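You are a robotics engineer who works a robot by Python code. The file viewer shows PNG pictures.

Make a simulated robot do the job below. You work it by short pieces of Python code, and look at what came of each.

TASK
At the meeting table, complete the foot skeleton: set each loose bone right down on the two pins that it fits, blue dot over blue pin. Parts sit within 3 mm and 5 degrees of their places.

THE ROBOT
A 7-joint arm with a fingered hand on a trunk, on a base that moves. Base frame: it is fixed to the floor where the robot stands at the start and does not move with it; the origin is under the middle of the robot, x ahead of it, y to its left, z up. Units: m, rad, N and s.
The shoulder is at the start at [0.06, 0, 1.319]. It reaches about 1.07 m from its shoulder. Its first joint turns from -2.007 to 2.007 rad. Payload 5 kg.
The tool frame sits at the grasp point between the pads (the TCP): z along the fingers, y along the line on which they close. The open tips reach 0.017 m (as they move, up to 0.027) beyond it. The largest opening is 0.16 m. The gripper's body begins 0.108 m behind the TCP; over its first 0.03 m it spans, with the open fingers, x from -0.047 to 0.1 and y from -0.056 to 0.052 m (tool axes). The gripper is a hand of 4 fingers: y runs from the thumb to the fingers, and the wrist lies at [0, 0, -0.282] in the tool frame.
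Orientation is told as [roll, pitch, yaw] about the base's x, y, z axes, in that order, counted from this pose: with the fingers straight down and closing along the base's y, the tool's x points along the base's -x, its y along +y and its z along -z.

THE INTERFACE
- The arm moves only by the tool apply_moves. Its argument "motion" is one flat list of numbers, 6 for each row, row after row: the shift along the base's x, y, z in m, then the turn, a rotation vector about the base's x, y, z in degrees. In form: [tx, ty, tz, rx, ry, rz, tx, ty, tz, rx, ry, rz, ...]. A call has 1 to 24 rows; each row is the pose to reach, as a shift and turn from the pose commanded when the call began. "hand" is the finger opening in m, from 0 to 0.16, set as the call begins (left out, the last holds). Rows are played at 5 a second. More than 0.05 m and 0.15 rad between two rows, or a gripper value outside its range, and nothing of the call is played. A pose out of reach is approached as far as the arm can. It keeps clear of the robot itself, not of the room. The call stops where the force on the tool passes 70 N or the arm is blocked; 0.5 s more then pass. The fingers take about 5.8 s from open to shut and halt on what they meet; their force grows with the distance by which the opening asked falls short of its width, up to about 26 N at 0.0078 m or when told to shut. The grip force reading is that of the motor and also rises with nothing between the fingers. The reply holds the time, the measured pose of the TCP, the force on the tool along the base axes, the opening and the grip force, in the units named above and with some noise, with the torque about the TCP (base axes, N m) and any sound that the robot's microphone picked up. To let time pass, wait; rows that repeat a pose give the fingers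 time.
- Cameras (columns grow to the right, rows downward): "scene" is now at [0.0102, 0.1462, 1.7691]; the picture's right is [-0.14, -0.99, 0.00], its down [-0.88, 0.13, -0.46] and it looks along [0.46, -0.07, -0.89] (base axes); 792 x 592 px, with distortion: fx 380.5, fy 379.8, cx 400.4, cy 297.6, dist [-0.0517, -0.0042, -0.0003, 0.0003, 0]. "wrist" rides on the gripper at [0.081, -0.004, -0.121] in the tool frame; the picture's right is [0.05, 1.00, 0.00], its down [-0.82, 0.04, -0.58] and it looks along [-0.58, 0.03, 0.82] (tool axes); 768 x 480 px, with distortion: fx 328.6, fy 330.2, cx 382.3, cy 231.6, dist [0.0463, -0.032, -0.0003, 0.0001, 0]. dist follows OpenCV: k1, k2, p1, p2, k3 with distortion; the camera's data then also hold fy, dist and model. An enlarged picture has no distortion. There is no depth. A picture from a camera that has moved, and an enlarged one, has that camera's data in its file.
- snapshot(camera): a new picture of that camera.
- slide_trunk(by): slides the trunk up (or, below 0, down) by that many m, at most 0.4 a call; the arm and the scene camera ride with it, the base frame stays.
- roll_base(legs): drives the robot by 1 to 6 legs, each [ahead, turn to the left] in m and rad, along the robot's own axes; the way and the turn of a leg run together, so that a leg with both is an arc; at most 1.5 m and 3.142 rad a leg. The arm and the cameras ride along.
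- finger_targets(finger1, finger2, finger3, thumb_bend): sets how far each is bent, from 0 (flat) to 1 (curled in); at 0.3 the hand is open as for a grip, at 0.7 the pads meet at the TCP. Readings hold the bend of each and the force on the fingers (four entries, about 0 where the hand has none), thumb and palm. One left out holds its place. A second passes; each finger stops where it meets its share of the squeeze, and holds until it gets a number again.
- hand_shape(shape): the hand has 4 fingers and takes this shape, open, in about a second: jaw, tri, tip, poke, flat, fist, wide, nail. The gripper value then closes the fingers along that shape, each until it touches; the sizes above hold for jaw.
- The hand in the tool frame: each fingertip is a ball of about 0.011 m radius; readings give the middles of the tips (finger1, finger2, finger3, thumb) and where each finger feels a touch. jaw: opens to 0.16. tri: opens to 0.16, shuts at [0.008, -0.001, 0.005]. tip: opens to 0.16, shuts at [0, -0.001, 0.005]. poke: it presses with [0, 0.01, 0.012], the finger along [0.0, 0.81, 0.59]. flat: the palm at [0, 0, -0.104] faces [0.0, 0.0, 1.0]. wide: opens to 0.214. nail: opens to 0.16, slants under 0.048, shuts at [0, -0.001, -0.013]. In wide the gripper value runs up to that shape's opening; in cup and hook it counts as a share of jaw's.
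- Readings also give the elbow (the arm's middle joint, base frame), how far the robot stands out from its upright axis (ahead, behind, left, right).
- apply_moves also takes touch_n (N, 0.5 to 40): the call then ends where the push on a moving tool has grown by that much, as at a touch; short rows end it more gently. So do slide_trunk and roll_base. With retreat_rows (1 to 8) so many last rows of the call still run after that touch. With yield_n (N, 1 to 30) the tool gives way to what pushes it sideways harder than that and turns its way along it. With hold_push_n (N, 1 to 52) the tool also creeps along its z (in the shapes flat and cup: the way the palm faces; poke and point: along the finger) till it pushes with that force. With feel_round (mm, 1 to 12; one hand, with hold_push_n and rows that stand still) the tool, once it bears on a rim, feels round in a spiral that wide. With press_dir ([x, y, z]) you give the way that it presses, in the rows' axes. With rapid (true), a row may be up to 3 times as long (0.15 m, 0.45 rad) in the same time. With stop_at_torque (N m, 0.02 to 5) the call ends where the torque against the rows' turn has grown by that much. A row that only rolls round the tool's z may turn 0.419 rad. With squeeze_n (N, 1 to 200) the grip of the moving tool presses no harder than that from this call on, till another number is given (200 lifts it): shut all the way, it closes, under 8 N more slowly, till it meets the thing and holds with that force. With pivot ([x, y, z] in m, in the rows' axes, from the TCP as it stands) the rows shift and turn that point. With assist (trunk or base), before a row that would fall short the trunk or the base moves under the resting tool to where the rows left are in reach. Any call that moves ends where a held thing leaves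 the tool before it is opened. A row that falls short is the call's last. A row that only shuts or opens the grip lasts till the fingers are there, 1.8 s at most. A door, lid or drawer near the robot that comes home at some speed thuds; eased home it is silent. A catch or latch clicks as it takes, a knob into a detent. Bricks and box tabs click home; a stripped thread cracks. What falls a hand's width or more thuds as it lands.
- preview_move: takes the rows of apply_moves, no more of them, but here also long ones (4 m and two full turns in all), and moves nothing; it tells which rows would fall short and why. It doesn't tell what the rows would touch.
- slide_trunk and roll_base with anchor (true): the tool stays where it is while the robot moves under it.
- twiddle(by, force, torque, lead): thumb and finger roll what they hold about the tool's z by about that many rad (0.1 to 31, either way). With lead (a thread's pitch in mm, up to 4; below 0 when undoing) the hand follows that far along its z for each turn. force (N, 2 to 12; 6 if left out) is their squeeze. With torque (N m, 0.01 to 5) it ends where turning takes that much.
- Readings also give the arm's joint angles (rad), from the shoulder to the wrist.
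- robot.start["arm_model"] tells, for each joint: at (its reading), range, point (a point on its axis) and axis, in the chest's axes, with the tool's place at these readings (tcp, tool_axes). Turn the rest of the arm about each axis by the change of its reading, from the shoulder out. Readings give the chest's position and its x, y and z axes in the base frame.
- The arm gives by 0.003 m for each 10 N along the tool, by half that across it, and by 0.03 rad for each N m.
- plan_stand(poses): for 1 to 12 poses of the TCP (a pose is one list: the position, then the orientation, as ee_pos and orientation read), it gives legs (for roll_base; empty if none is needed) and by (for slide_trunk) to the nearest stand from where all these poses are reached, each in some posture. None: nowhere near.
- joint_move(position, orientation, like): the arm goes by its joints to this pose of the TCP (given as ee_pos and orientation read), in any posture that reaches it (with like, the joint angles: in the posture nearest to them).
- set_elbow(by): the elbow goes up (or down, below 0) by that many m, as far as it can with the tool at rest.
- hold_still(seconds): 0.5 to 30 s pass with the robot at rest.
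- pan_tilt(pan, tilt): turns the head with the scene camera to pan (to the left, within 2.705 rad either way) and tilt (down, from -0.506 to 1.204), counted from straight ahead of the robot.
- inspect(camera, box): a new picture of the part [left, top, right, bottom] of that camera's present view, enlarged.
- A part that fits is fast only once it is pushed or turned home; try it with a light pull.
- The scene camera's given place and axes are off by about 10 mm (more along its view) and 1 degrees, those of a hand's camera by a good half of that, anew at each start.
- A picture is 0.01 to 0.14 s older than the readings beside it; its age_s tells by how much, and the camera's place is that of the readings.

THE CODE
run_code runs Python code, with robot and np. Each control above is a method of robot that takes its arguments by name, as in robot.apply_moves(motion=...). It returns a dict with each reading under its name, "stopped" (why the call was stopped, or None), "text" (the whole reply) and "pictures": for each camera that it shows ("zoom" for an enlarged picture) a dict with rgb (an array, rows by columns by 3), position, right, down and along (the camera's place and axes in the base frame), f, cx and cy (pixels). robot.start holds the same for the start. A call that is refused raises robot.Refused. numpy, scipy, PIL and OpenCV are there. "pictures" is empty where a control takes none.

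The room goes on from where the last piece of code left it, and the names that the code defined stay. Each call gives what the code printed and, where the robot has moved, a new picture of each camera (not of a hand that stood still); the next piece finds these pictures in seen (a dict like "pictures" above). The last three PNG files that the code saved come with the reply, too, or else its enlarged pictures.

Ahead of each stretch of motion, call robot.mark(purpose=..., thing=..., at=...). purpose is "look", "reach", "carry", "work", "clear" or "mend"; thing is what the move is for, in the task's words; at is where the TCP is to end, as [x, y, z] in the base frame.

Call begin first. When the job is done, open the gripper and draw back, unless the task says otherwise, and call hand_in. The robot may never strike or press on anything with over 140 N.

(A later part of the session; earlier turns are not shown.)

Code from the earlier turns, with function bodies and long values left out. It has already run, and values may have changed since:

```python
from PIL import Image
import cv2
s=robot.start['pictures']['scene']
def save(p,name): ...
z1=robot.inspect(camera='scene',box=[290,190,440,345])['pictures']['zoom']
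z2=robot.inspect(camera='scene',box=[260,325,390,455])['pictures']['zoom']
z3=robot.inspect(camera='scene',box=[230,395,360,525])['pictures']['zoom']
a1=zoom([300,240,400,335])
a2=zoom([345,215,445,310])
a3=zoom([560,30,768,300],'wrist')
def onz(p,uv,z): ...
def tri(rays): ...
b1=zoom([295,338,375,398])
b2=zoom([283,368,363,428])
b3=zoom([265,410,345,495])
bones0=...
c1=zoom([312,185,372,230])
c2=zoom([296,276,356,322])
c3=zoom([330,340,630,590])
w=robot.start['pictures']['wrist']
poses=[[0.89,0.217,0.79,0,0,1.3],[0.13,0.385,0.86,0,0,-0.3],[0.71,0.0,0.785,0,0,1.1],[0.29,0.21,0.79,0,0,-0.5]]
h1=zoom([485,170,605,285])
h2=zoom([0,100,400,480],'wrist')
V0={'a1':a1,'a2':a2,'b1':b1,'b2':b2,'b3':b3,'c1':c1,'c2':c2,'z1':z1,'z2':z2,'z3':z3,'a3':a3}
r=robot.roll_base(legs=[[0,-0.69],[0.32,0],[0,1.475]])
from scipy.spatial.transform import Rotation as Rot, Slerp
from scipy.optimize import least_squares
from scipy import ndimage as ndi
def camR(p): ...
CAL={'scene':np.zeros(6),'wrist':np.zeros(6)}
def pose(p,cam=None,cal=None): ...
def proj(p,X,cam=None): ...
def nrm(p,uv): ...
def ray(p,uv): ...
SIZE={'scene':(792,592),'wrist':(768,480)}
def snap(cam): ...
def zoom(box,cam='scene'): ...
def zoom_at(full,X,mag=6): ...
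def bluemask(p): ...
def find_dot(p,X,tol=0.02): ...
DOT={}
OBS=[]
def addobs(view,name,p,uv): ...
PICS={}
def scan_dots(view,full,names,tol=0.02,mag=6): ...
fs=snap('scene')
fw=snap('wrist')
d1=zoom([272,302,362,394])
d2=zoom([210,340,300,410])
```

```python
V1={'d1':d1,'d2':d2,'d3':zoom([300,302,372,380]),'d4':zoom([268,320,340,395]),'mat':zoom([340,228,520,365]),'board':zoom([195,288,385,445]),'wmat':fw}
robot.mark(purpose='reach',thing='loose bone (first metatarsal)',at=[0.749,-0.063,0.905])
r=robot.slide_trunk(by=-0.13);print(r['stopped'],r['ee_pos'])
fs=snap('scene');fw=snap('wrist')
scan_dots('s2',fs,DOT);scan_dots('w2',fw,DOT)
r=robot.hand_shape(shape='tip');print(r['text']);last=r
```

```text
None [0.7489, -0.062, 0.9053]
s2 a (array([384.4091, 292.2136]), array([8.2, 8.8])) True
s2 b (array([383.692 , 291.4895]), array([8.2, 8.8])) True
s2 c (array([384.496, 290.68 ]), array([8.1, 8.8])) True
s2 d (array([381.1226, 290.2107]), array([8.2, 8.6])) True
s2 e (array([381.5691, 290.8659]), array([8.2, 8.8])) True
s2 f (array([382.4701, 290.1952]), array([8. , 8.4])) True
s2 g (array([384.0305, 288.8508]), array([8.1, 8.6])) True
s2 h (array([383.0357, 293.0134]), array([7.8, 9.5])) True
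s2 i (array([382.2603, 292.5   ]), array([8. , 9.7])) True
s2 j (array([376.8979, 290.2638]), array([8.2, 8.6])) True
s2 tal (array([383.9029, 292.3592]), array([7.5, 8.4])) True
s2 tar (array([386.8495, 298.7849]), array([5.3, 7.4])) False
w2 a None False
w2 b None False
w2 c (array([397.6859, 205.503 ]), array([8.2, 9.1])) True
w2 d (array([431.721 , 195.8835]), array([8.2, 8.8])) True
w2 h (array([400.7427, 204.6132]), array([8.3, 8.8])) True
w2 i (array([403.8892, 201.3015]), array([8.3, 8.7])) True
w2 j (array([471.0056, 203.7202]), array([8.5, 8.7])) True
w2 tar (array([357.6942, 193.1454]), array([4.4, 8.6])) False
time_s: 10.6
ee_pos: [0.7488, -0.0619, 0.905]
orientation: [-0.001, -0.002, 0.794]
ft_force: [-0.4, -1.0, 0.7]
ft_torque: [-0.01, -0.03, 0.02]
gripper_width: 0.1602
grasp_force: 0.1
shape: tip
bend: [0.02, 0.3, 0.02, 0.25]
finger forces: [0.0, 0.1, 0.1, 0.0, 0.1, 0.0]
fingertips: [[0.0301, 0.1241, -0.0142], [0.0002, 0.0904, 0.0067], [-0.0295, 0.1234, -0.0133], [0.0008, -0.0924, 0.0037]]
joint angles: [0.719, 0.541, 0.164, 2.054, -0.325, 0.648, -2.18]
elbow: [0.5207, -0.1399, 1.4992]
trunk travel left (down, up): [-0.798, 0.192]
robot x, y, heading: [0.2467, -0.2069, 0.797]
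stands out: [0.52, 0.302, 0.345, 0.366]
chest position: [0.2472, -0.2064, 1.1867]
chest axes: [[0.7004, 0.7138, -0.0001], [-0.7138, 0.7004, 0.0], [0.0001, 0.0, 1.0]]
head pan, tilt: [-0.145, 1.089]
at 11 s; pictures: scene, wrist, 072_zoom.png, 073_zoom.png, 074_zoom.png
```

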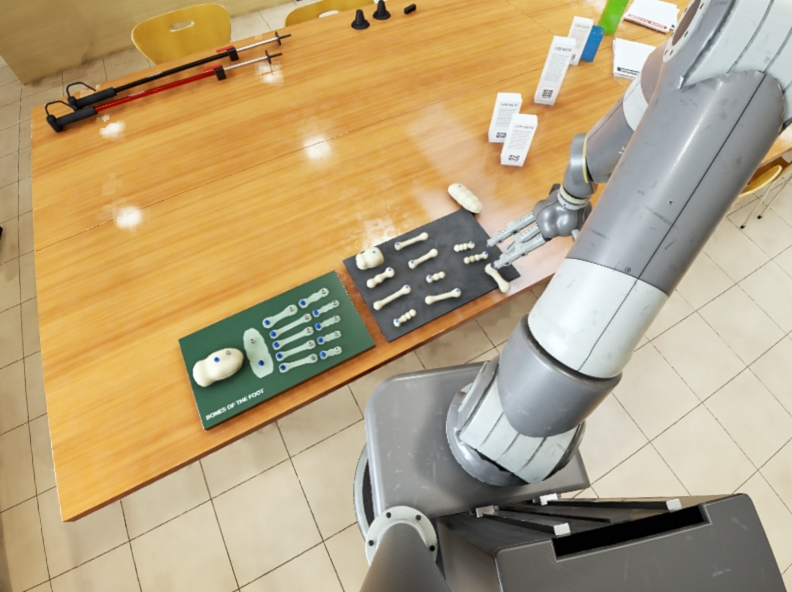

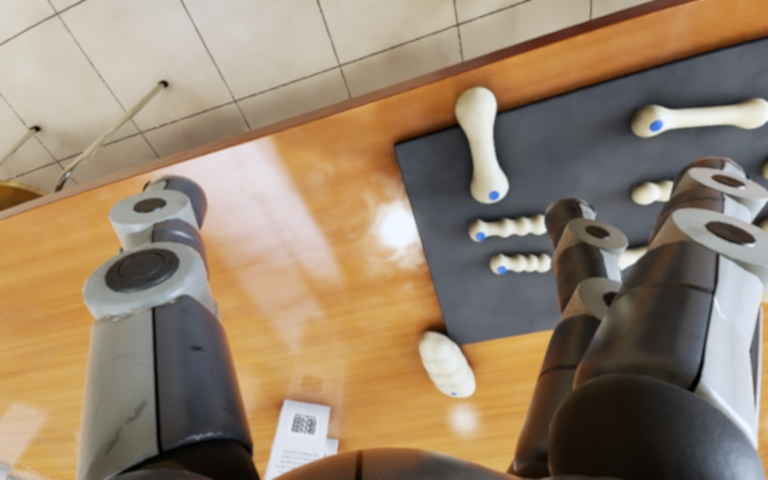

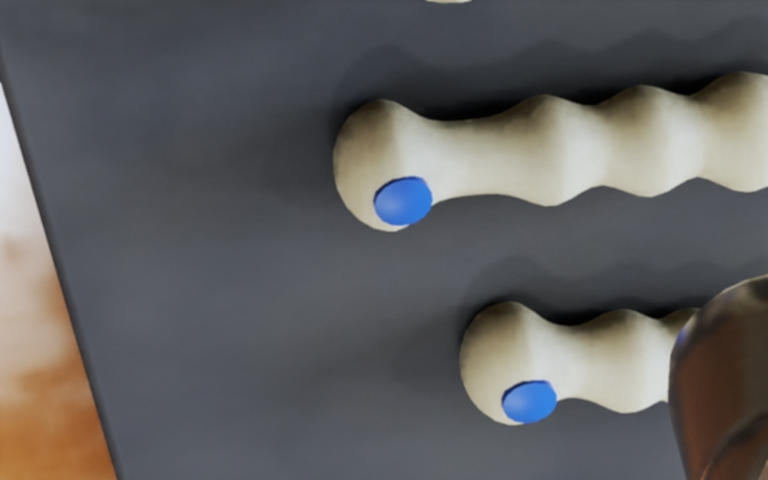

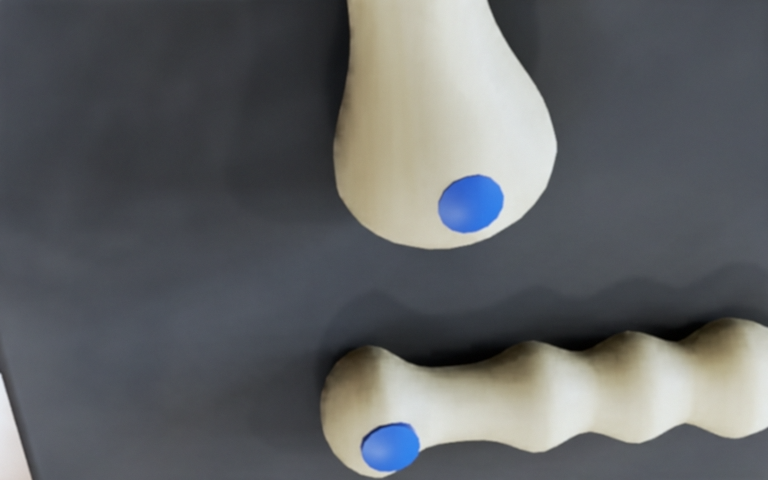

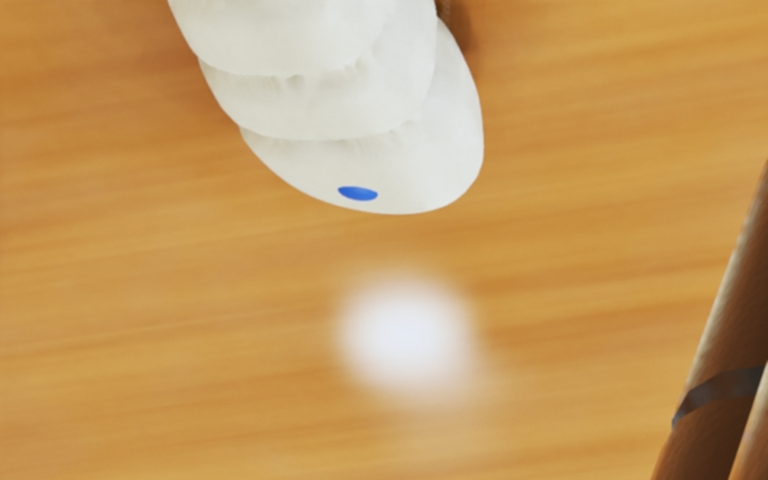

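```python
for v in ['w2','s2']:
    for o in [o for o in OBS if o['view']==v][:3]: print(v,o['p']['position'],o['p']['along'])
for v,u in [('s1',(387.93,296.81)),('w1',(366.11,218.21)),('s2',(386.85,298.78)),('w2',(357.69,193.15))]: addobs(v,'tar',PICS[v,'tar'],np.array(u))
def BA(verbose=True,sv=0.0002,sr=0.0004):
    names=sorted({o['name'] for o in OBS});views=sorted({o['view'] for o in OBS})
    ni=np.array([names.index(o['name']) for o in OBS]);vi=np.array([views.index(o['view']) for o in OBS]);ci=np.array([int(o['cam']=='wrist') for o in OBS])
    R0=np.array([camR(o['p']) for o in OBS]);O0=np.array([o['p']['position'] for o in OBS]);XY=np.array([o['xy'] for o in OBS])
    X0=np.array([DOT[n] for n in names]);nv=len(views)
    def res(x,raw=False):
        c=x[:12].reshape(2,6);kf=x[12:14];V=x[14:14+6*nv].reshape(-1,6);X=x[14+6*nv:].reshape(-1,3)
        cc=c[ci]+V[vi]
        q=np.einsum('nji,nj->ni',R0,X[ni]-O0)-cc[:,:3];q=Rot.from_rotvec(cc[:,3:]).inv().apply(q)
        e=(q[:,:2]/q[:,2:]*(1+kf[ci])[:,None]-XY)*q[:,2:]
        if raw: return e
        sg=np.where(ci==1,0.00015,0.0002)[:,None]
        return np.r_[(e/sg).ravel(),c[0,:3]/0.01,c[0,3:]/0.017,c[1,:3]/0.006,c[1,3:]/0.01,kf/KF,(V[:,:3]/sv).ravel(),(V[:,3:]/sr).ravel(),((X-X0)/0.1).ravel()]
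    x0=np.r_[CAL['scene'],CAL['wrist'],0,0,np.zeros(6*nv),X0.ravel()]
    so=least_squares(res,x0,loss='soft_l1',f_scale=2,x_scale=0.001);x=so.x
    sd=np.sqrt(np.diag(np.linalg.inv(so.jac.T@so.jac)))
    CAL['scene']=x[:6].copy();CAL['wrist']=x[6:12].copy()
    for n,X in zip(names,x[14+6*nv:].reshape(-1,3)): DOT[n]=X.copy()
    e=res(x,True)*1000
    print('scene',x[:6]*1000,sd[:6]*1000);print('wrist',x[6:12]*1000,sd[6:12]*1000);print('kf',x[12:14],sd[12:14],'rms',np.sqrt((e**2).mean()))
    if verbose:
        for i,v in enumerate(views): print(v,(vi==i).sum(),'rms %.2f max %.2f'%(np.sqrt((e[vi==i]**2).mean()),abs(e[vi==i]).max()),np.round(x[14+6*i:20+6*i]*1000,2))
    return e
KF=0.01;BA();KF=1e-5;e=BA()
for k in DOT: print(k,DOT[k])
```

```text
w2 [ 0.6955 -0.1221  1.0255] [ 0.3819  0.4326 -0.8167]
w2 [ 0.6955 -0.1221  1.0255] [ 0.3819  0.4326 -0.8167]
w2 [ 0.6955 -0.1221  1.0255] [ 0.3819  0.4326 -0.8167]
s2 [ 0.15   -0.0968  1.6386] [ 0.3694  0.2807 -0.8859]
s2 [ 0.15   -0.0968  1.6386] [ 0.3694  0.2807 -0.8859]
s2 [ 0.15   -0.0968  1.6386] [ 0.3694  0.2807 -0.8859]
scene [-1.5793 13.0215 -7.3535  4.9171  3.3791  3.3403] [2.8187 3.0535 6.1548 1.6962 3.4471 6.283 ]
wrist [-5.4355 -0.3512 -0.0876  0.4931  3.7578 -1.5481] [1.8084 4.0664 4.7325 2.0158 4.2568 5.8218]
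kf [-0.0039 -0.0014] [0.0046 0.0039] rms 0.052784190327961424
s0 12 rms 0.05 max 0.14 [ 0.04  0.05 -0.   -0.25  0.22  0.06]
s1 12 rms 0.06 max 0.14 [ 0.01 -0.1  -0.01  0.52  0.04 -0.04]
s2 12 rms 0.05 max 0.12 [-0.04  0.05  0.01 -0.21 -0.27 -0.02]
w0 3 rms 0.04 max 0.06 [ 0.03  0.06 -0.01 -0.13  0.14  0.07]
w1 8 rms 0.05 max 0.11 [-0.05 -0.07  0.09  0.36 -0.18  0.02]
w2 6 rms 0.04 max 0.11 [ 0.01  0.01 -0.08 -0.2   0.04 -0.1 ]
scene [-1.3679 13.3888 -9.6816  4.9212  3.1306  3.4072] [2.8181 3.0267 5.1725 1.5834 3.434  6.2553]
wrist [-4.9841 -0.8462  0.3889  0.6462  4.0308 -1.4548] [1.6183 4.0607 4.7035 2.0191 4.2374 5.8128]
kf [-0. -0.] [0. 0.] rms 0.05351750870827051
s0 12 rms 0.05 max 0.14 [ 0.04  0.05 -0.01 -0.23  0.2  -0.01]
s1 12 rms 0.06 max 0.15 [ 0.01 -0.09 -0.03  0.49  0.08 -0.  ]
s2 12 rms 0.05 max 0.12 [-0.05  0.04  0.03 -0.19 -0.28  0.01]
w0 3 rms 0.04 max 0.06 [ 0.03  0.07 -0.01 -0.14  0.13  0.08]
w1 8 rms 0.05 max 0.12 [-0.06 -0.1   0.09  0.42 -0.2   0.01]
w2 6 rms 0.04 max 0.12 [ 0.02  0.03 -0.09 -0.24  0.06 -0.09]
a [0.625  0.2703 0.7891]
b [0.6009 0.2041 0.7891]
c [0.593  0.1411 0.7869]
d [0.6019 0.0604 0.7883]
e [0.5449 0.2364 0.7927]
f [0.5315 0.17   0.7889]
g [0.4406 0.1333 0.7868]
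h [0.7525 0.1108 0.7864]
i [0.7467 0.0632 0.7863]
j [0.716  0.0291 0.7947]
tal [0.5565 0.2975 0.8072]
tar [0.903  0.2479 0.7962]
at 11 s; pictures: none, as the robot has not moved
```

```python
fs=snap('scene');fw=snap('wrist')
V2={'board':zoom([170,265,385,435]),'d3':zoom([290,283,372,362]),'d4':zoom([255,298,337,378]),'d2':zoom([185,320,285,395])}
# rough axes
AX={}
for k,(p,ub,us) in bones0.items():
    if len(k)>1: continue
    z=DOT[k][2]-0.010;AX[k]=np.array([onz(p,ub,z),onz(p,us,z)])
def bonemask(p):
    im=cv2.GaussianBlur(p['rgb'].astype(np.float32),(0,0),0.8);R,G,B=im[...,0],im[...,1],im[...,2]
    cream=(R-B>4)&(G>0.80*R)&(G<1.06*R)&(B>0.5*R)&(R>95)
    return cream|((bluemask(p)>0.2)&(B-R>45))
BV={}
for k in AX:
    mid=AX[k].mean(0)
    BV[k]=[{'h':a2,'i':a2,'j':a2}.get(k,a1),PICS['s1',k],PICS['s2',k]]
    if k in 'jdih':
        z=zoom_at(fw,mid,3.2);BV[k].append(z)
def comp(p,X):
    m=ndi.binary_fill_holes(ndi.binary_closing(bonemask(p),iterations=2));m=ndi.binary_opening(m,iterations=2);lab,n=ndi.label(m);u,v=np.round(proj(p,X)).astype(int)
    return lab==lab[v,u]
def ortho(p,c,ang,z,w=0.14,h=0.06,res=0.0002):
    a=np.array([np.cos(ang),np.sin(ang),0]);b=np.array([-np.sin(ang),np.cos(ang),0])
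    S,T=np.meshgrid(np.arange(-w/2,w/2-1e-9,res),-np.arange(-h/2,h/2-1e-9,res))
    X=np.array([c[0],c[1],z])+S.reshape(-1,1)*a+T.reshape(-1,1)*b
    uv=proj(p,X).astype(np.float32).reshape(*S.shape,2)
    return cv2.remap(p['rgb'],uv[...,0],uv[...,1],cv2.INTER_CUBIC)
rows=[]
for k in 'jie':
    d=AX[k][1]-AX[k][0];ang=np.arctan2(d[1],d[0]);row=[]
    for p in (BV[k][0],BV[k][2],BV[k][-1]):
        m=comp(p,AX[k].mean(0));q=dict(p);im=p['rgb'].copy();im[m&~ndi.binary_erosion(m)]=[255,0,0];q['rgb']=im
        row.append(ortho(q,AX[k].mean(0),ang,AX[k][0,2],0.11,0.05))
    rows.append(np.hstack(row))
Image.fromarray(np.vstack(rows)).save('z0.png')
mc=zoom([365,120,493,200],'wrist');save(mc,'z1.png');save(V2['d4'],'z2.png')
```

```text
at 11 s; pictures: z0.png, z1.png, z2.png
```

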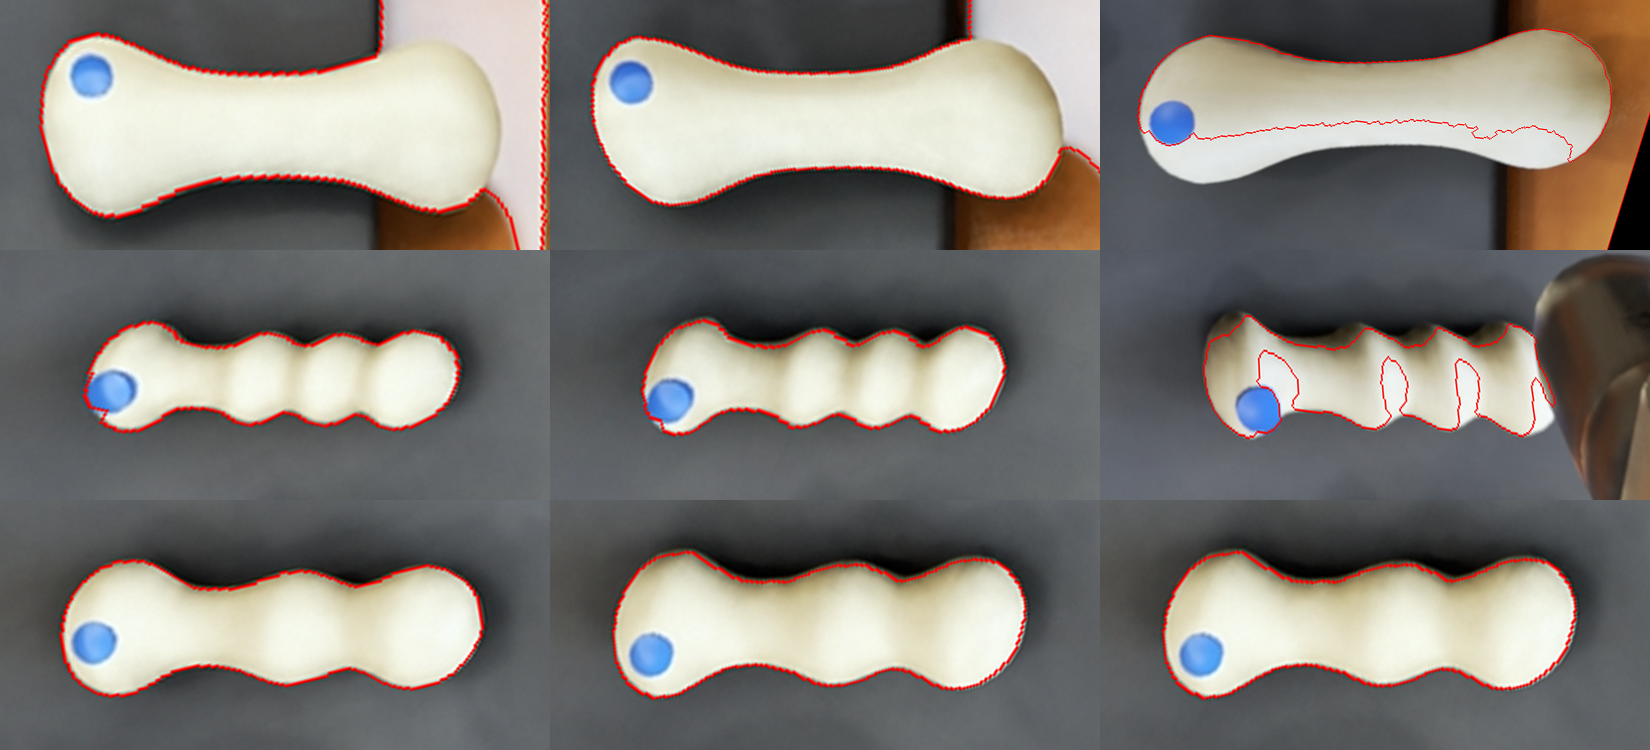

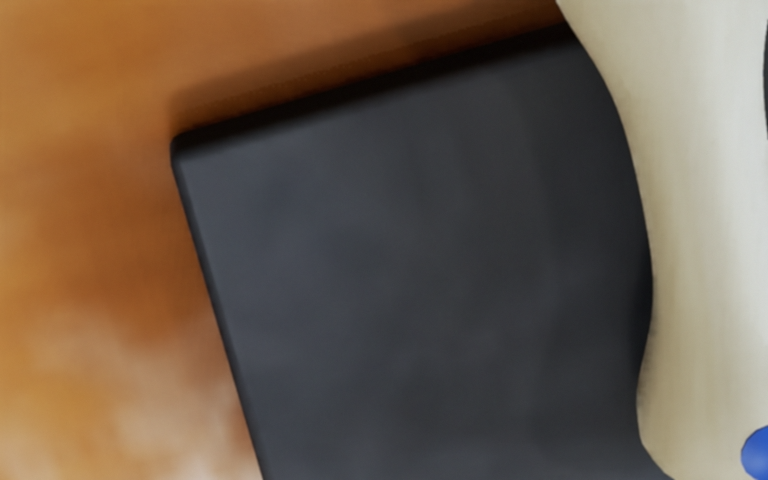

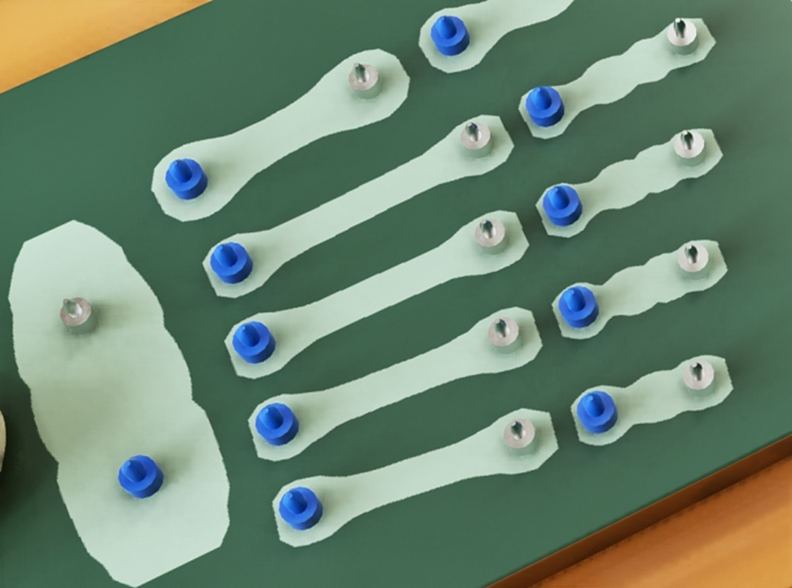

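```python
import time
def rays_of(p,uv):
    o,R=pose(p);xy=nrm(p,np.array(uv,float));d=np.c_[xy,np.ones(len(xy))]@R.T
    return o,d/np.linalg.norm(d,axis=1)[:,None]
def sil(p,prof,kz,R,t,ss=2):
    H,W=p['rgb'].shape[:2];th=np.linspace(0,2*np.pi,40,endpoint=False)
    L=np.stack([np.repeat(prof[:,:1],40,1),prof[:,1:]*np.cos(th),kz*prof[:,1:]*np.sin(th)],-1)
    uv=proj(p,L.reshape(-1,3)@R.T+t).reshape(len(prof),40,2)
    m=np.zeros((H*ss,W*ss),np.uint8);U=np.clip(np.round(((uv+.5)*ss-.5)*16),-1e6,1e6).astype(np.int32)
    for i in range(len(prof)-1): cv2.fillConvexPoly(m,cv2.convexHull(U[i:i+2].reshape(-1,2)),1,shift=4)
    return mask_contour(m,ss)
def mask_contour(m,ss):
    cs,_=cv2.findContours(m,cv2.RETR_EXTERNAL,cv2.CHAIN_APPROX_NONE)
    if not cs: return np.zeros((0,2)),np.zeros((0,2))
    c=(max(cs,key=len)[:,0].astype(float)+.5)/ss-.5;c=ndi.gaussian_filter1d(c,4,axis=0,mode='wrap')
    T=np.roll(c,-2,0)-np.roll(c,2,0);n=np.c_[-T[:,1],T[:,0]];n/=np.linalg.norm(n,axis=1)[:,None]+1e-9
    if ((c-c.mean(0))*n).sum()<0: n=-n
    return c,n
def edges(p,c,n,rng,kind='bone',N=220):
    H,W=p['rgb'].shape[:2]
    if '_f' not in p: p['_f']=cv2.GaussianBlur(p['rgb'].astype(np.float32),(0,0),0.9)
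    im=p['_f'];k=max(1,len(c)//N);c=c[::k];n=n[::k];m=rng+5
    ok=(c[:,0]>m)&(c[:,0]<W-m-1)&(c[:,1]>m)&(c[:,1]<H-m-1);c=c[ok];n=n[ok]
    if len(c)==0: return c
    ts=np.arange(-np.ceil(rng)-4,np.ceil(rng)+4.01,0.5);P=(c[:,None]+ts[None,:,None]*n[:,None]).astype(np.float32)
    S=cv2.remap(im,P[...,0],P[...,1],cv2.INTER_LINEAR);I=np.roll(S,6,1);O=np.roll(S,-6,1);D=np.roll(S,2,1)-np.roll(S,-2,1)
    if kind=='blue':
        g=D[...,2]-D[...,1];good=(I[...,2]-I[...,1]>25)&(O[...,2]-O[...,1]<15)&(O[...,1]>O[...,0]*0.85)&(O[...,1]>70);thr=10
    elif kind=='silver':
        g=np.linalg.norm(D,axis=2)+3*(D[...,0]-D[...,1]);good=(O[...,1]>70);thr=8
    else:
        g=np.linalg.norm(D,axis=2);good=(I[...,0]>85)&(I[...,1]>0.78*I[...,0])&(I[...,1]<1.07*I[...,0])&(I[...,2]<1.06*I[...,0])&(O[...,2]-O[...,0]<45);thr=12
    g=np.where(good,g,0);g[:,:8]=0;g[:,-8:]=0
    j=np.argmax(g*np.exp(-0.5*(ts/(1.2*rng))**2),1);i=np.arange(len(c));a,b,cc=g[i,j-1],g[i,j],g[i,(j+1)%len(ts)]
    ok=(b>thr)&(a>0)&(cc>0);off=np.clip(0.5*(a-cc)/np.minimum(a-2*b+cc,-1e-6),-1,1)
    return (c+(ts[j]+0.5*off)[:,None]*n)[ok]
def sdf2(prof,Q):
    A=prof[:-1];E=prof[1:]-A;W_=Q[:,None]-A;u=np.clip((W_*E).sum(2)/((E*E).sum(1)+1e-15),0,1);Dv=W_-u[...,None]*E;d=np.sqrt((Dv**2).sum(2));j=d.argmin(1);i=np.arange(len(Q))
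    nn=np.c_[-E[:,1],E[:,0]];nn/=np.linalg.norm(nn,axis=1)[:,None]+1e-15
    uu=u[i,j];ns=nn[j]+(uu>=1)[:,None]*nn[np.minimum(j+1,len(nn)-1)]+(uu<=0)[:,None]*nn[np.maximum(j-1,0)]
    sg=np.where((Dv[i,j]*ns).sum(1)>=0,1,-1);g=np.where((d[i,j]>1e-6)[:,None],Dv[i,j]/(d[i,j][:,None]+1e-12)*sg[:,None],nn[j])
    return d[i,j]*sg,g,j,uu
def tangent(prof,kz,R,t,o,d):
    ol=(o-t)@R/[1,1,kz];dl=d@R/[1,1,kz];dl/=np.linalg.norm(dl,axis=1)[:,None]
    Ln=prof[:,0].max()-prof[:,0].min();rm=prof[:,1].max()
    t0=-(ol[1:]*dl[:,1:]).sum(1)/((dl[:,1:]**2).sum(1)+1e-9);s0=np.clip(ol[0]+t0*dl[:,0],prof[:,0].min(),prof[:,0].max())
    t0=((np.c_[s0,0*s0,0*s0]-ol)*dl).sum(1)
    for span,n_ in ((1.6*rm+0.003,25),((1.6*rm+0.003)/10,11),((1.6*rm+0.003)/50,7)):
        T=t0[:,None]+np.linspace(-span,span,n_);X=ol+T[...,None]*dl[:,None];Q=np.stack([X[...,0],np.hypot(X[...,1],X[...,2])],-1)
        f=sdf2(prof,Q.reshape(-1,2))[0].reshape(T.shape);t0=T[np.arange(len(T)),f.argmin(1)]
    X=ol+t0[:,None]*dl;rho=np.hypot(X[:,1],X[:,2])+1e-9;f,g,j,u=sdf2(prof,np.c_[X[:,0],rho])
    G=np.c_[g[:,0],g[:,1]*X[:,1]/rho,g[:,1]*X[:,2]/rho/kz]
    return f,X*[1,1,kz],G,j,u
def resample(prof,n):
    l=np.r_[0,np.cumsum(np.linalg.norm(np.diff(prof,axis=0),axis=1))];q=np.linspace(0,l[-1],n)
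    return np.c_[np.interp(q,l,prof[:,0]),np.interp(q,l,prof[:,1])]
def Rz(a): return Rot.from_euler('z',a).as_matrix()
def fit_model(k,views):
    d=AX[k][1]-AX[k][0];L=np.linalg.norm(d);R=Rz(np.arctan2(d[1],d[0]));t=AX[k][0].copy();kz=0.9
    r0,rm,r1={'j':(0.014,0.0085,0.013),'e':(0.013,0.009,0.012)}.get(k,(0.0112,0.0065,0.011) if k in 'abdf' else (0.0098,0.0072,0.0088))
    th=np.linspace(0,np.pi/2,8)
    prof=np.r_[np.c_[-r0*np.cos(th)*.9,r0*np.sin(th)],[[L*.27,rm],[L*.73,rm]],np.c_[L+r1*np.sin(th)*.9,r1*np.cos(th)]];n=int((L+0.035)/0.002);prof=resample(prof,n)
    for it,rg in enumerate([3,3,2,2,1.2,1,0.8,0.8]):
        Js=[];Fs=[]
        for p in views:
            sc=p['f']/((t-pose(p)[0])@pose(p)[1][:,2]);c,nn=sil(p,prof,kz,R,t);e=edges(p,c,nn,max(2,rg*0.001*sc))
            o,dd=rays_of(p,e);f,X,G,j,u=tangent(prof,kz,R,t,o,dd)
            J=np.zeros((len(f),5+n));J[:,0:2]=-G[:,1:];J[:,2:4]=-np.cross(X,G)[:,1:];J[:,4]=-G[:,2]*X[:,2]/kz
            J[np.arange(len(f)),5+j]-=1-u;J[np.arange(len(f)),6+j]-=u;Js.append(J);Fs.append(f)
        J=np.vstack(Js);F=np.concatenate(Fs);wt=1/np.sqrt(1+(F/(rg*0.0004))**2)
        S=np.c_[np.zeros((n-2,5)),np.diff(np.eye(n),2,axis=0)]*0.7;Pm=np.diag(np.r_[0.05,0.05,0.002,0.002,0.003,np.full(n,0.25)])
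        x=np.linalg.lstsq(np.vstack([J*wt[:,None],S,Pm]),np.r_[-F*wt,np.zeros(2*n+3)],rcond=None)[0]
        t=t+R@np.r_[0,x[:2]];R=R@Rot.from_rotvec(np.r_[0,x[2:4]]).as_matrix();kz+=x[4]
        T=np.gradient(prof,axis=0);N_=np.c_[-T[:,1],T[:,0]];N_/=np.linalg.norm(N_,axis=1)[:,None];N_[0]=[-1,0];N_[-1]=[1,0]
        prof=prof+N_*x[5:,None];prof[[0,-1],1]=0
        if it<4: prof=resample(prof,n)
    dl=(DOT[k]-t)@R;t=t+R[:,0]*dl[0];prof[:,0]-=dl[0]
    return dict(prof=prof,kz=kz,R=R,t=t,dot=np.r_[0,dl[1:]],rms=np.median(abs(F)))
BM={}
t0=time.time()
for k in AX:
    m=BM[k]=fit_model(k,BV[k]);pr=m['prof']
    print(k,'t',m['t'],'rpy',np.round(Rot.from_matrix(m['R']).as_euler('xyz',degrees=True),1),'kz %.2f'%m['kz'],'dot',np.round(m['dot']*1000,1),'s %.1f..%.1f rmax %.1f med %.2f'%(pr[:,0].min()*1000,pr[:,0].max()*1000,pr[:,1].max()*1000,m['rms']*1000))
print(time.time()-t0)
img=np.full((1000,1400,3),255,np.uint8)
for i,k in enumerate(BM):
    ox,oy=100+700*(i//5),100+200*(i%5);pr=BM[k]['prof']*5500
    for s_ in range(-10,101,10): cv2.line(img,(int(ox+s_*5.5),oy-85),(int(ox+s_*5.5),oy+85),(220,220,220));cv2.putText(img,str(s_),(int(ox+s_*5.5),oy),0,0.4,(0,0,200))
    cv2.polylines(img,[np.int32(np.r_[pr,pr[::-1]*[1,-1]]+[ox,oy])],True,(0,0,0),1,cv2.LINE_AA);cv2.putText(img,k,(ox-95,oy-60),0,1,(200,0,0),2)
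Image.fromarray(img).save('z0.png')
```

```text
a t [0.6255 0.2713 0.777 ] rpy [  0.    0.3 -27.5] kz 1.05 dot [ 0.  -1.1 12.1] s -8.7..92.4 rmax 10.9 med 0.16
b t [0.6011 0.2048 0.7771] rpy [  0.    0.4 -20.4] kz 1.02 dot [ 0.  -0.8 12. ] s -9.0..81.5 rmax 11.0 med 0.12
c t [0.5934 0.1418 0.7762] rpy [  0.    0.6 -32.4] kz 1.04 dot [ 0.  -0.8 10.7] s -7.5..43.7 rmax 9.9 med 0.11
d t [0.6018 0.0605 0.7774] rpy [ -0.   -0.4 143.8] kz 0.98 dot [ 0.   0.  10.9] s -8.7..86.7 rmax 11.1 med 0.28
e t [0.545  0.237  0.7789] rpy [ -0.   -0.4 162.6] kz 1.02 dot [ 0.   0.6 13.9] s -10.2..70.5 rmax 12.9 med 0.11
f t [0.5316 0.1706 0.7766] rpy [ -0.   -0.4 159.6] kz 1.05 dot [ 0.   0.6 12.3] s -8.3..98.9 rmax 10.9 med 0.19
g t [0.4407 0.1336 0.7766] rpy [  0.    0.1 -18.5] kz 1.04 dot [ 0.  -0.3 10.2] s -7.9..55.3 rmax 10.0 med 0.12
h t [0.7526 0.1108 0.7773] rpy [ -0.    0.7 139.8] kz 0.96 dot [0.  0.  9.1] s -7.8..49.3 rmax 10.2 med 0.27
i t [0.7469 0.0634 0.7765] rpy [ -0.    0.3 145.1] kz 1.03 dot [0.  0.3 9.8] s -7.7..61.1 rmax 9.9 med 0.24
j t [0.7163 0.0295 0.7807] rpy [   0.     1.8 -112.4] kz 1.01 dot [ 0.  -0.1 14. ] s -12.2..79.4 rmax 14.7 med 0.19
11.498668909072876
at 11 s; pictures: z0.png
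```

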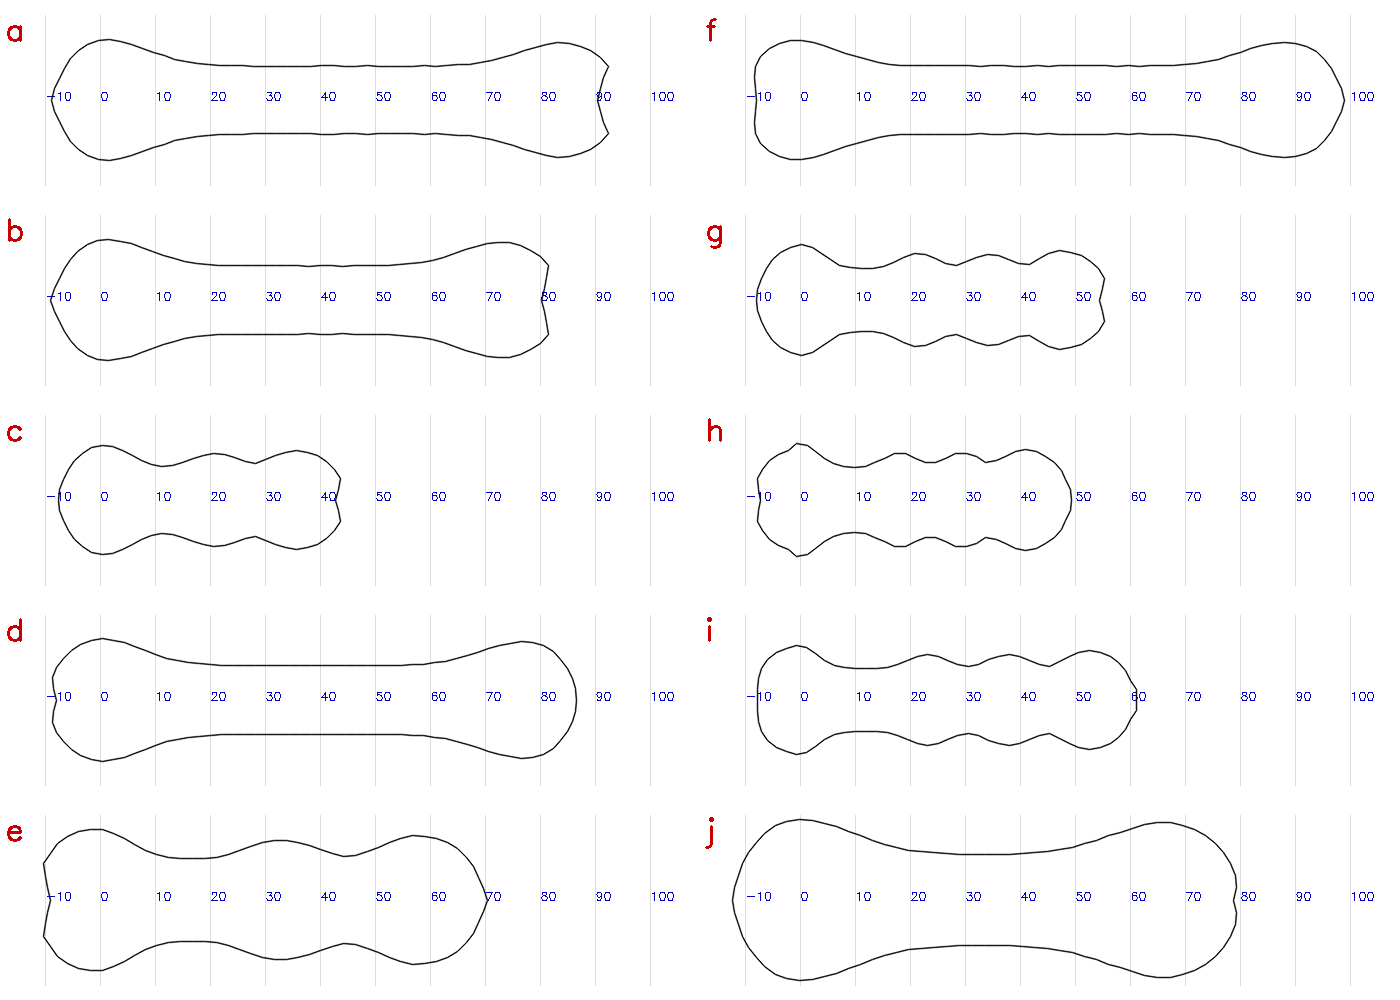

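```python
R0=np.diag([-1.,1,-1])
def Rtool(yaw,roll=0,pitch=0): return Rot.from_euler('xyz',[roll,pitch,yaw],degrees=True).as_matrix()@R0
def rpy(R): return Rot.from_matrix(R@R0).as_euler('xyz',degrees=True)
PAIRS=[(robot.start['ee_pos'],robot.start['orientation'],w['position'],camR(w))]
def cam_in_tool():
    ts=[];Rs=[]
    for p_,o_,cp,cR in PAIRS:
        R=Rot.from_euler('xyz',o_).as_matrix()@R0;ts.append((np.array(cp)-p_)@R);Rs.append(R.T@cR)
    return np.mean(ts,0),Rot.from_matrix(Rs).mean().as_matrix(),np.std(ts,0)
def toolpose(p):
    tc,Rc,_=CT;R=camR(p)@Rc.T;return np.array(p['position'])-R@tc,R
def look():
    global fw,fs,TP,TR,RD
    RD=robot.snapshot(camera='wrist');fw=RD['pictures']['wrist'];fw['cam']='wrist';fs=snap('scene')
    rr=RD if 'ee_pos' in RD else last
    PAIRS.append((np.array(rr['ee_pos']),rr['orientation'],fw['position'],camR(fw)))
    TP,TR=toolpose(fw)
CT=cam_in_tool();look();print(RD.keys(),TP,rpy(TR),cam_in_tool())
def rows_of(poses,P0,R_0):
    return [float(x) for P,R in poses for x in np.r_[P-P0,Rot.from_matrix(R@R_0.T).as_rotvec(degrees=True)]]
def brief(r):
    print('t',r['time_s'],'stop',r['stopped'],'pos',r['ee_pos'],'F',r['ft_force'],'T',r['ft_torque'],'w',r['gripper_width'],'gf',r['grasp_force'],'ff',r['finger forces'],'tips',np.array(r['fingertips'])[[1,3]].tolist())
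def play(poses,**kw):
    global last
    last=robot.apply_moves(motion=rows_of(poses,TP,TR),**kw);brief(last);look();return last
def ease(n,a=2):
    v=np.minimum(np.minimum((np.arange(n)+.7)/(a+.7),(np.arange(n)[::-1]+.7)/(a+.7)),1);return np.cumsum(v)/v.sum()
def line(P,R,n,P0=None,R_0=None,a=2):
    P0=TP if P0 is None else P0;R_0=TR if R_0 is None else R_0
    sl=Slerp([0,1],Rot.from_matrix([R_0,R]));return [(P0+(np.array(P)-P0)*u,sl(min(u,1)).as_matrix()) for u in ease(n,a)]
m=BM['j'];G=m['t']+m['R'][:,0]*0.033
yaw=np.degrees(np.arctan2(m['R'][1,0],m['R'][0,0]))+180
robot.mark(purpose='reach',thing='loose bone (first metatarsal)',at=list(G+[0,0,0.006]))
r=play(line(G+[0,0,0.045],Rtool(yaw,3.5),16),hand=0.04)
print(r['text'])
```

```text
dict_keys(['stopped', 'text', 'taken', 'pictures']) [ 0.7492 -0.0607  0.9046] [ 0.0577 -0.0589 45.5855] (array([ 0.0807, -0.0043, -0.1205]), array([[ 0.0519, -0.8165, -0.575 ],
       [ 0.9986,  0.042 ,  0.0306],
       [-0.0008, -0.5758,  0.8176]]), array([0.0006, 0.0001, 0.0002]))
t 14.2 stop None pos [0.7055, -0.0034, 0.8264] F [0.2, 0.0, -0.3] T [0.05, 0.01, 0.01] w 0.0398 gf 0.0 ff [0.1, 0.1, 0.1, 0.1, 0.1, 0.1] tips [[-0.0007, 0.0301, 0.0061], [-0.0001, -0.0331, 0.0036]]
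time_s: 14.2
ee_pos: [0.7055, -0.0034, 0.8264]
orientation: [0.062, -0.001, 1.178]
ft_force: [0.2, 0.0, -0.3]
ft_torque: [0.05, 0.01, 0.01]
gripper_width: 0.0398
grasp_force: 0.0
shape: tip
bend: [0.02, 0.6, 0.01, 0.6]
finger forces: [0.1, 0.1, 0.1, 0.1, 0.1, 0.1]
fingertips: [[0.0291, 0.125, -0.0149], [-0.0007, 0.0301, 0.0061], [-0.0306, 0.1249, -0.0147], [-0.0001, -0.0331, 0.0036]]
joint angles: [0.661, 0.714, 0.239, 2.075, -0.412, 0.496, -2.29]
elbow: [0.5671, -0.1189, 1.4544]
joints allow a turn about the tool's z of: [6.283, -1.222]
trunk travel left (down, up): [-0.798, 0.192]
robot x, y, heading: [0.2467, -0.2069, 0.797]
stands out: [0.53, 0.302, 0.345, 0.345]
chest position: [0.2474, -0.2065, 1.1867]
chest axes: [[0.7004, 0.7138, 0.0], [-0.7138, 0.7004, 0.0002], [0.0002, -0.0001, 1.0]]
head pan, tilt: [-0.145, 1.089]
at 14 s; pictures: scene, wrist
```

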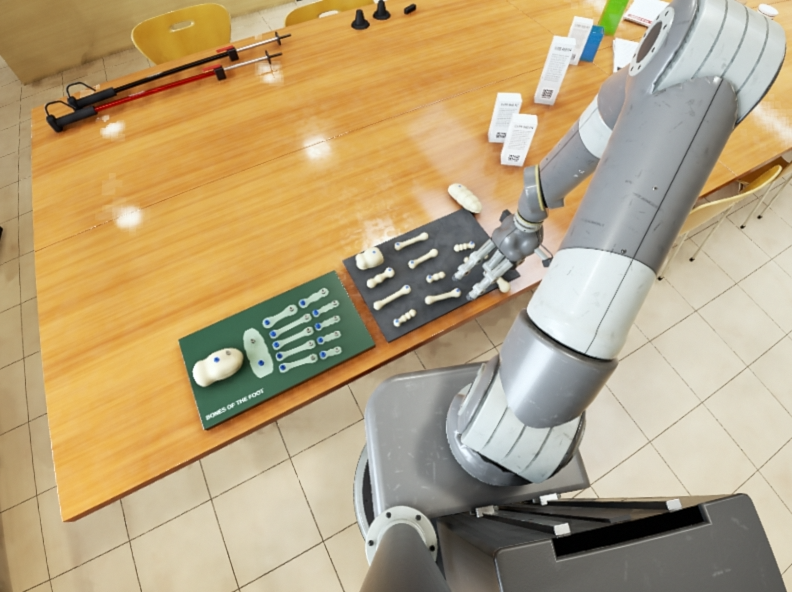

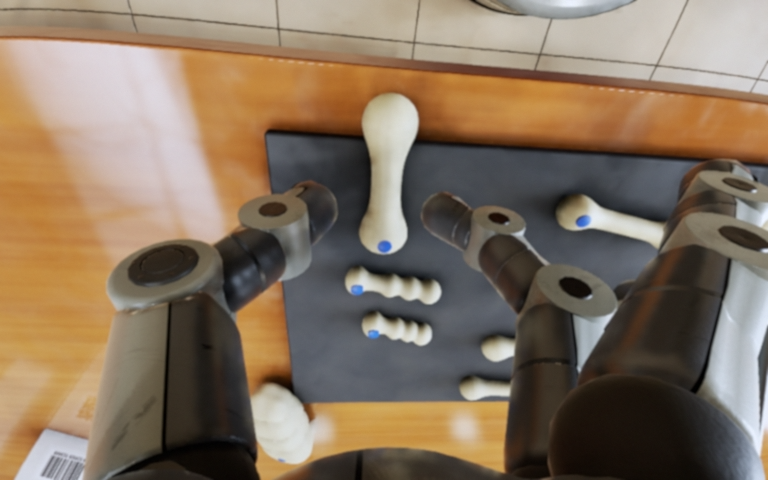

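```python
scan_dots('w3',fw,['j','i','h','d'],tol=0.006)
KF=1e-5;e=BA()
def on_tool_x(uv,x):
    o,d=ray(fw,uv);o=(o-TP)@TR;d=d@TR;return o+d*(x-o[0])/d[0]
for n_,u,x in [('f tip',(444,214),0),('f dip',(500,218),0.011),('f pip',(575,288),0.012),('t tip',(314,205),0),('t dip',(272,209),0.013),('t pip',(162,265),0.015)]: print(n_,on_tool_x(u,x))
print(TP,rpy(TR),DOT['j'],cam_in_tool()[0])
q=zoom([220,150,540,320],'wrist');save(q,'z0.png')
q=zoom([440,205,560,305],'scene');save(q,'z1.png')
```

```text
w3 j (array([376.7959, 248.6294]), array([8.5, 8.8])) True
w3 i (array([376.1425, 250.0067]), array([8.7, 9.3])) True
w3 h (array([376.608, 250.918]), array([8.8, 9.4])) True
w3 d (array([388.0804, 248.9944]), array([8.5, 9. ])) True
scene [-0.4504 11.1084 -6.3469  3.6889  1.5431  0.0022] [1.6497 2.9063 4.4412 1.5512 1.8493 2.6994]
wrist [-3.208   1.1356  1.5612  1.3892  6.9543 -4.0813] [1.1115 3.604  3.7656 1.962  2.3643 2.4596]
kf [ 0. -0.] [0. 0.] rms 0.06480918068203517
s0 12 rms 0.06 max 0.15 [ 0.01  0.04  0.   -0.21  0.12 -0.08]
s1 12 rms 0.07 max 0.12 [ 0.02 -0.08  0.01  0.37  0.08  0.03]
s2 12 rms 0.05 max 0.10 [-0.04  0.04 -0.02 -0.13 -0.21  0.04]
w0 3 rms 0.04 max 0.08 [ 0.03  0.08  0.01 -0.15  0.07  0.11]
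w1 8 rms 0.05 max 0.13 [-0.12 -0.14  0.06  0.51 -0.25 -0.05]
w2 6 rms 0.07 max 0.18 [ 0.08  0.17 -0.51 -0.44  0.23  0.05]
w3 4 rms 0.11 max 0.25 [-0.   -0.11  0.3   0.11 -0.04 -0.12]
f tip [0.     0.0262 0.0094]
f dip [ 0.011   0.0438 -0.0096]
f pip [ 0.012   0.0543 -0.0487]
t tip [ 0.     -0.0341  0.0117]
t dip [ 0.013  -0.0445 -0.0143]
t pip [ 0.015  -0.0649 -0.0494]
[ 0.7037 -0.0038  0.827 ] [ 3.3764 -0.1015 67.4583] [0.7151 0.0311 0.7968] [ 0.0813 -0.0037 -0.1207]
at 14 s; pictures: z0.png, z1.png
```

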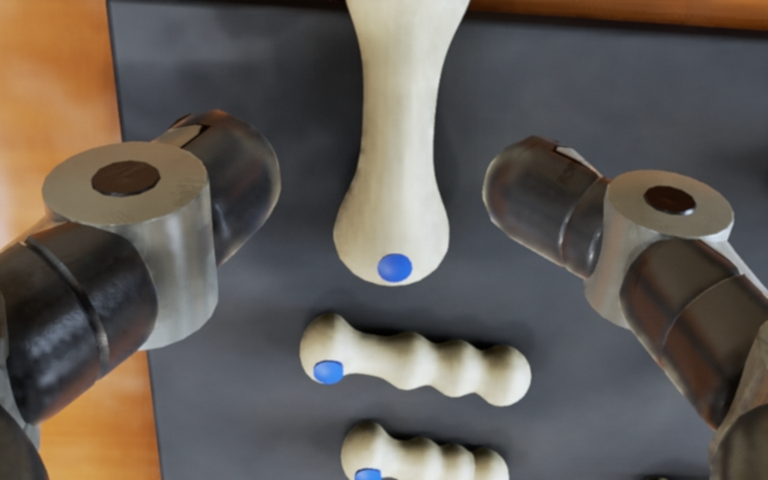

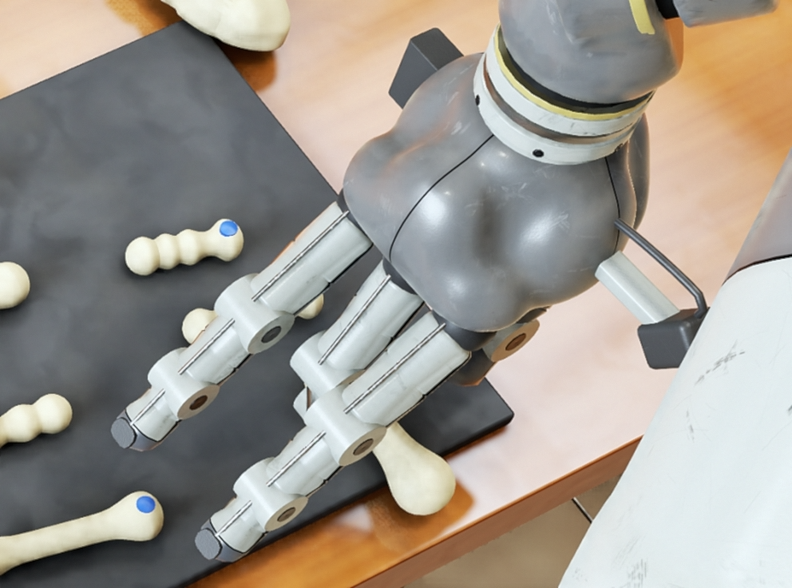

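```python
for p_,o_,cp,cR in PAIRS:
    R=Rot.from_euler('xyz',o_).as_matrix()@R0;print((np.array(cp)-p_)@R,Rot.from_matrix(R.T@cR@CT[1].T).as_rotvec()*1000)
CT=cam_in_tool();TP,TR=toolpose(fw)
GAPXY=nrm(q,np.array([(281+483)/2,(178+192)/2]))
def BA(verbose=True):
    names=sorted({o['name'] for o in OBS});views=sorted({o['view'] for o in OBS})
    ni=np.array([names.index(o['name']) for o in OBS]);vi=np.array([views.index(o['view']) for o in OBS]);ci=np.array([int(o['cam']=='wrist') for o in OBS])
    Rr=np.array([camR(o['p']) for o in OBS]);O0=np.array([o['p']['position'] for o in OBS]);XY=np.array([o['xy'] for o in OBS])
    X0=np.array([DOT[n] for n in names]);nv=len(views)
    def res(x,raw=False):
        c=x[:12].reshape(2,6);V=x[12:12+6*nv].reshape(-1,6);X=x[12+6*nv:].reshape(-1,3)
        cc=c[ci]+V[vi]
        q=np.einsum('nji,nj->ni',Rr,X[ni]-O0)-cc[:,:3];q=Rot.from_rotvec(cc[:,3:]).inv().apply(q)
        e=(q[:,:2]/q[:,2:]-XY)*q[:,2:]
        if raw: return e
        sg=np.where(ci==1,0.00015,0.0002)[:,None]
        o=CT[0]+CT[1]@c[1,:3];d=CT[1]@Rot.from_rotvec(c[1,3:]).apply(np.r_[GAPXY,1]);g=o-d*o[0]/d[0]
        return np.r_[(e/sg).ravel(),c[0,:3]/0.01,c[0,3:]/0.017,c[1,:3]/0.005,c[1,3:]/0.01,(V[:,:3]/0.0004).ravel(),(V[:,3:]/0.0008).ravel(),((X-X0)/0.1).ravel(),(g[1]+0.0008)/0.0007,(g[2]-0.006)/0.003]
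    x0=np.r_[CAL['scene'],CAL['wrist'],np.zeros(6*nv),X0.ravel()]
    so=least_squares(res,x0,loss='soft_l1',f_scale=2,x_scale=0.001);x=so.x
    sd=np.sqrt(np.diag(np.linalg.inv(so.jac.T@so.jac)))
    CAL['scene']=x[:6].copy();CAL['wrist']=x[6:12].copy()
    for n,X in zip(names,x[12+6*nv:].reshape(-1,3)): DOT[n]=X.copy()
    e=res(x,True)*1000
    print('scene',np.round(x[:6]*1000,2),np.round(sd[:6]*1000,2));print('wrist',np.round(x[6:12]*1000,2),np.round(sd[6:12]*1000,2),'rms %.3f'%np.sqrt((e**2).mean()),'gap res',res(x)[-2:],'cam in tool',CT[0]+CT[1]@x[6:9])
    if verbose:
        for i,v in enumerate(views): print(v,(vi==i).sum(),'rms %.2f max %.2f'%(np.sqrt((e[vi==i]**2).mean()),abs(e[vi==i]).max()),np.round(x[12+6*i:18+6*i]*1000,2))
    return e
e=BA();print(DOT['j'],TP,rpy(TR))
```

```text
[ 0.0813 -0.0044 -0.1207] [-0.  0. -0.]
[ 0.0801 -0.0042 -0.1204] [-2.0089  0.9724 -1.6167]
[ 0.0825 -0.0025 -0.1212] [ 3.0724 -0.8081  0.5823]
scene [ 10.22   1.35 -32.11   5.18  -9.97 -18.97] [2.28 2.47 4.22 1.9  2.51 3.83]
wrist [-11.82  19.31  -7.27  -3.08  23.77 -21.3 ] [2.17 2.15 3.61 2.64 3.29 3.49] rms 0.071 gap res [49.9293  1.5438] cam in tool [ 0.0691 -0.0149 -0.1378]
s0 12 rms 0.06 max 0.17 [-0.12 -0.02  0.04 -0.19 -0.13  0.27]
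s1 12 rms 0.08 max 0.25 [ 0.05 -0.09 -0.25  0.67  0.35 -0.18]
s2 12 rms 0.08 max 0.22 [ 0.08  0.11  0.18 -0.43 -0.24 -0.13]
w0 3 rms 0.07 max 0.12 [ 0.35  0.23 -0.09 -0.03  0.39  0.54]
w1 8 rms 0.06 max 0.20 [ 0.04  0.04 -0.28  0.24 -0.    0.26]
w2 6 rms 0.05 max 0.10 [ 0.58  0.18  0.04 -0.44  0.41 -0.13]
w3 4 rms 0.09 max 0.21 [-0.46 -2.91  0.07  0.49 -0.33 -0.84]
[0.7243 0.0371 0.812 ] [ 0.7044 -0.0041  0.8269] [ 3.3967 -0.1035 67.4384]
at 14 s; pictures: none, as the robot has not moved
```

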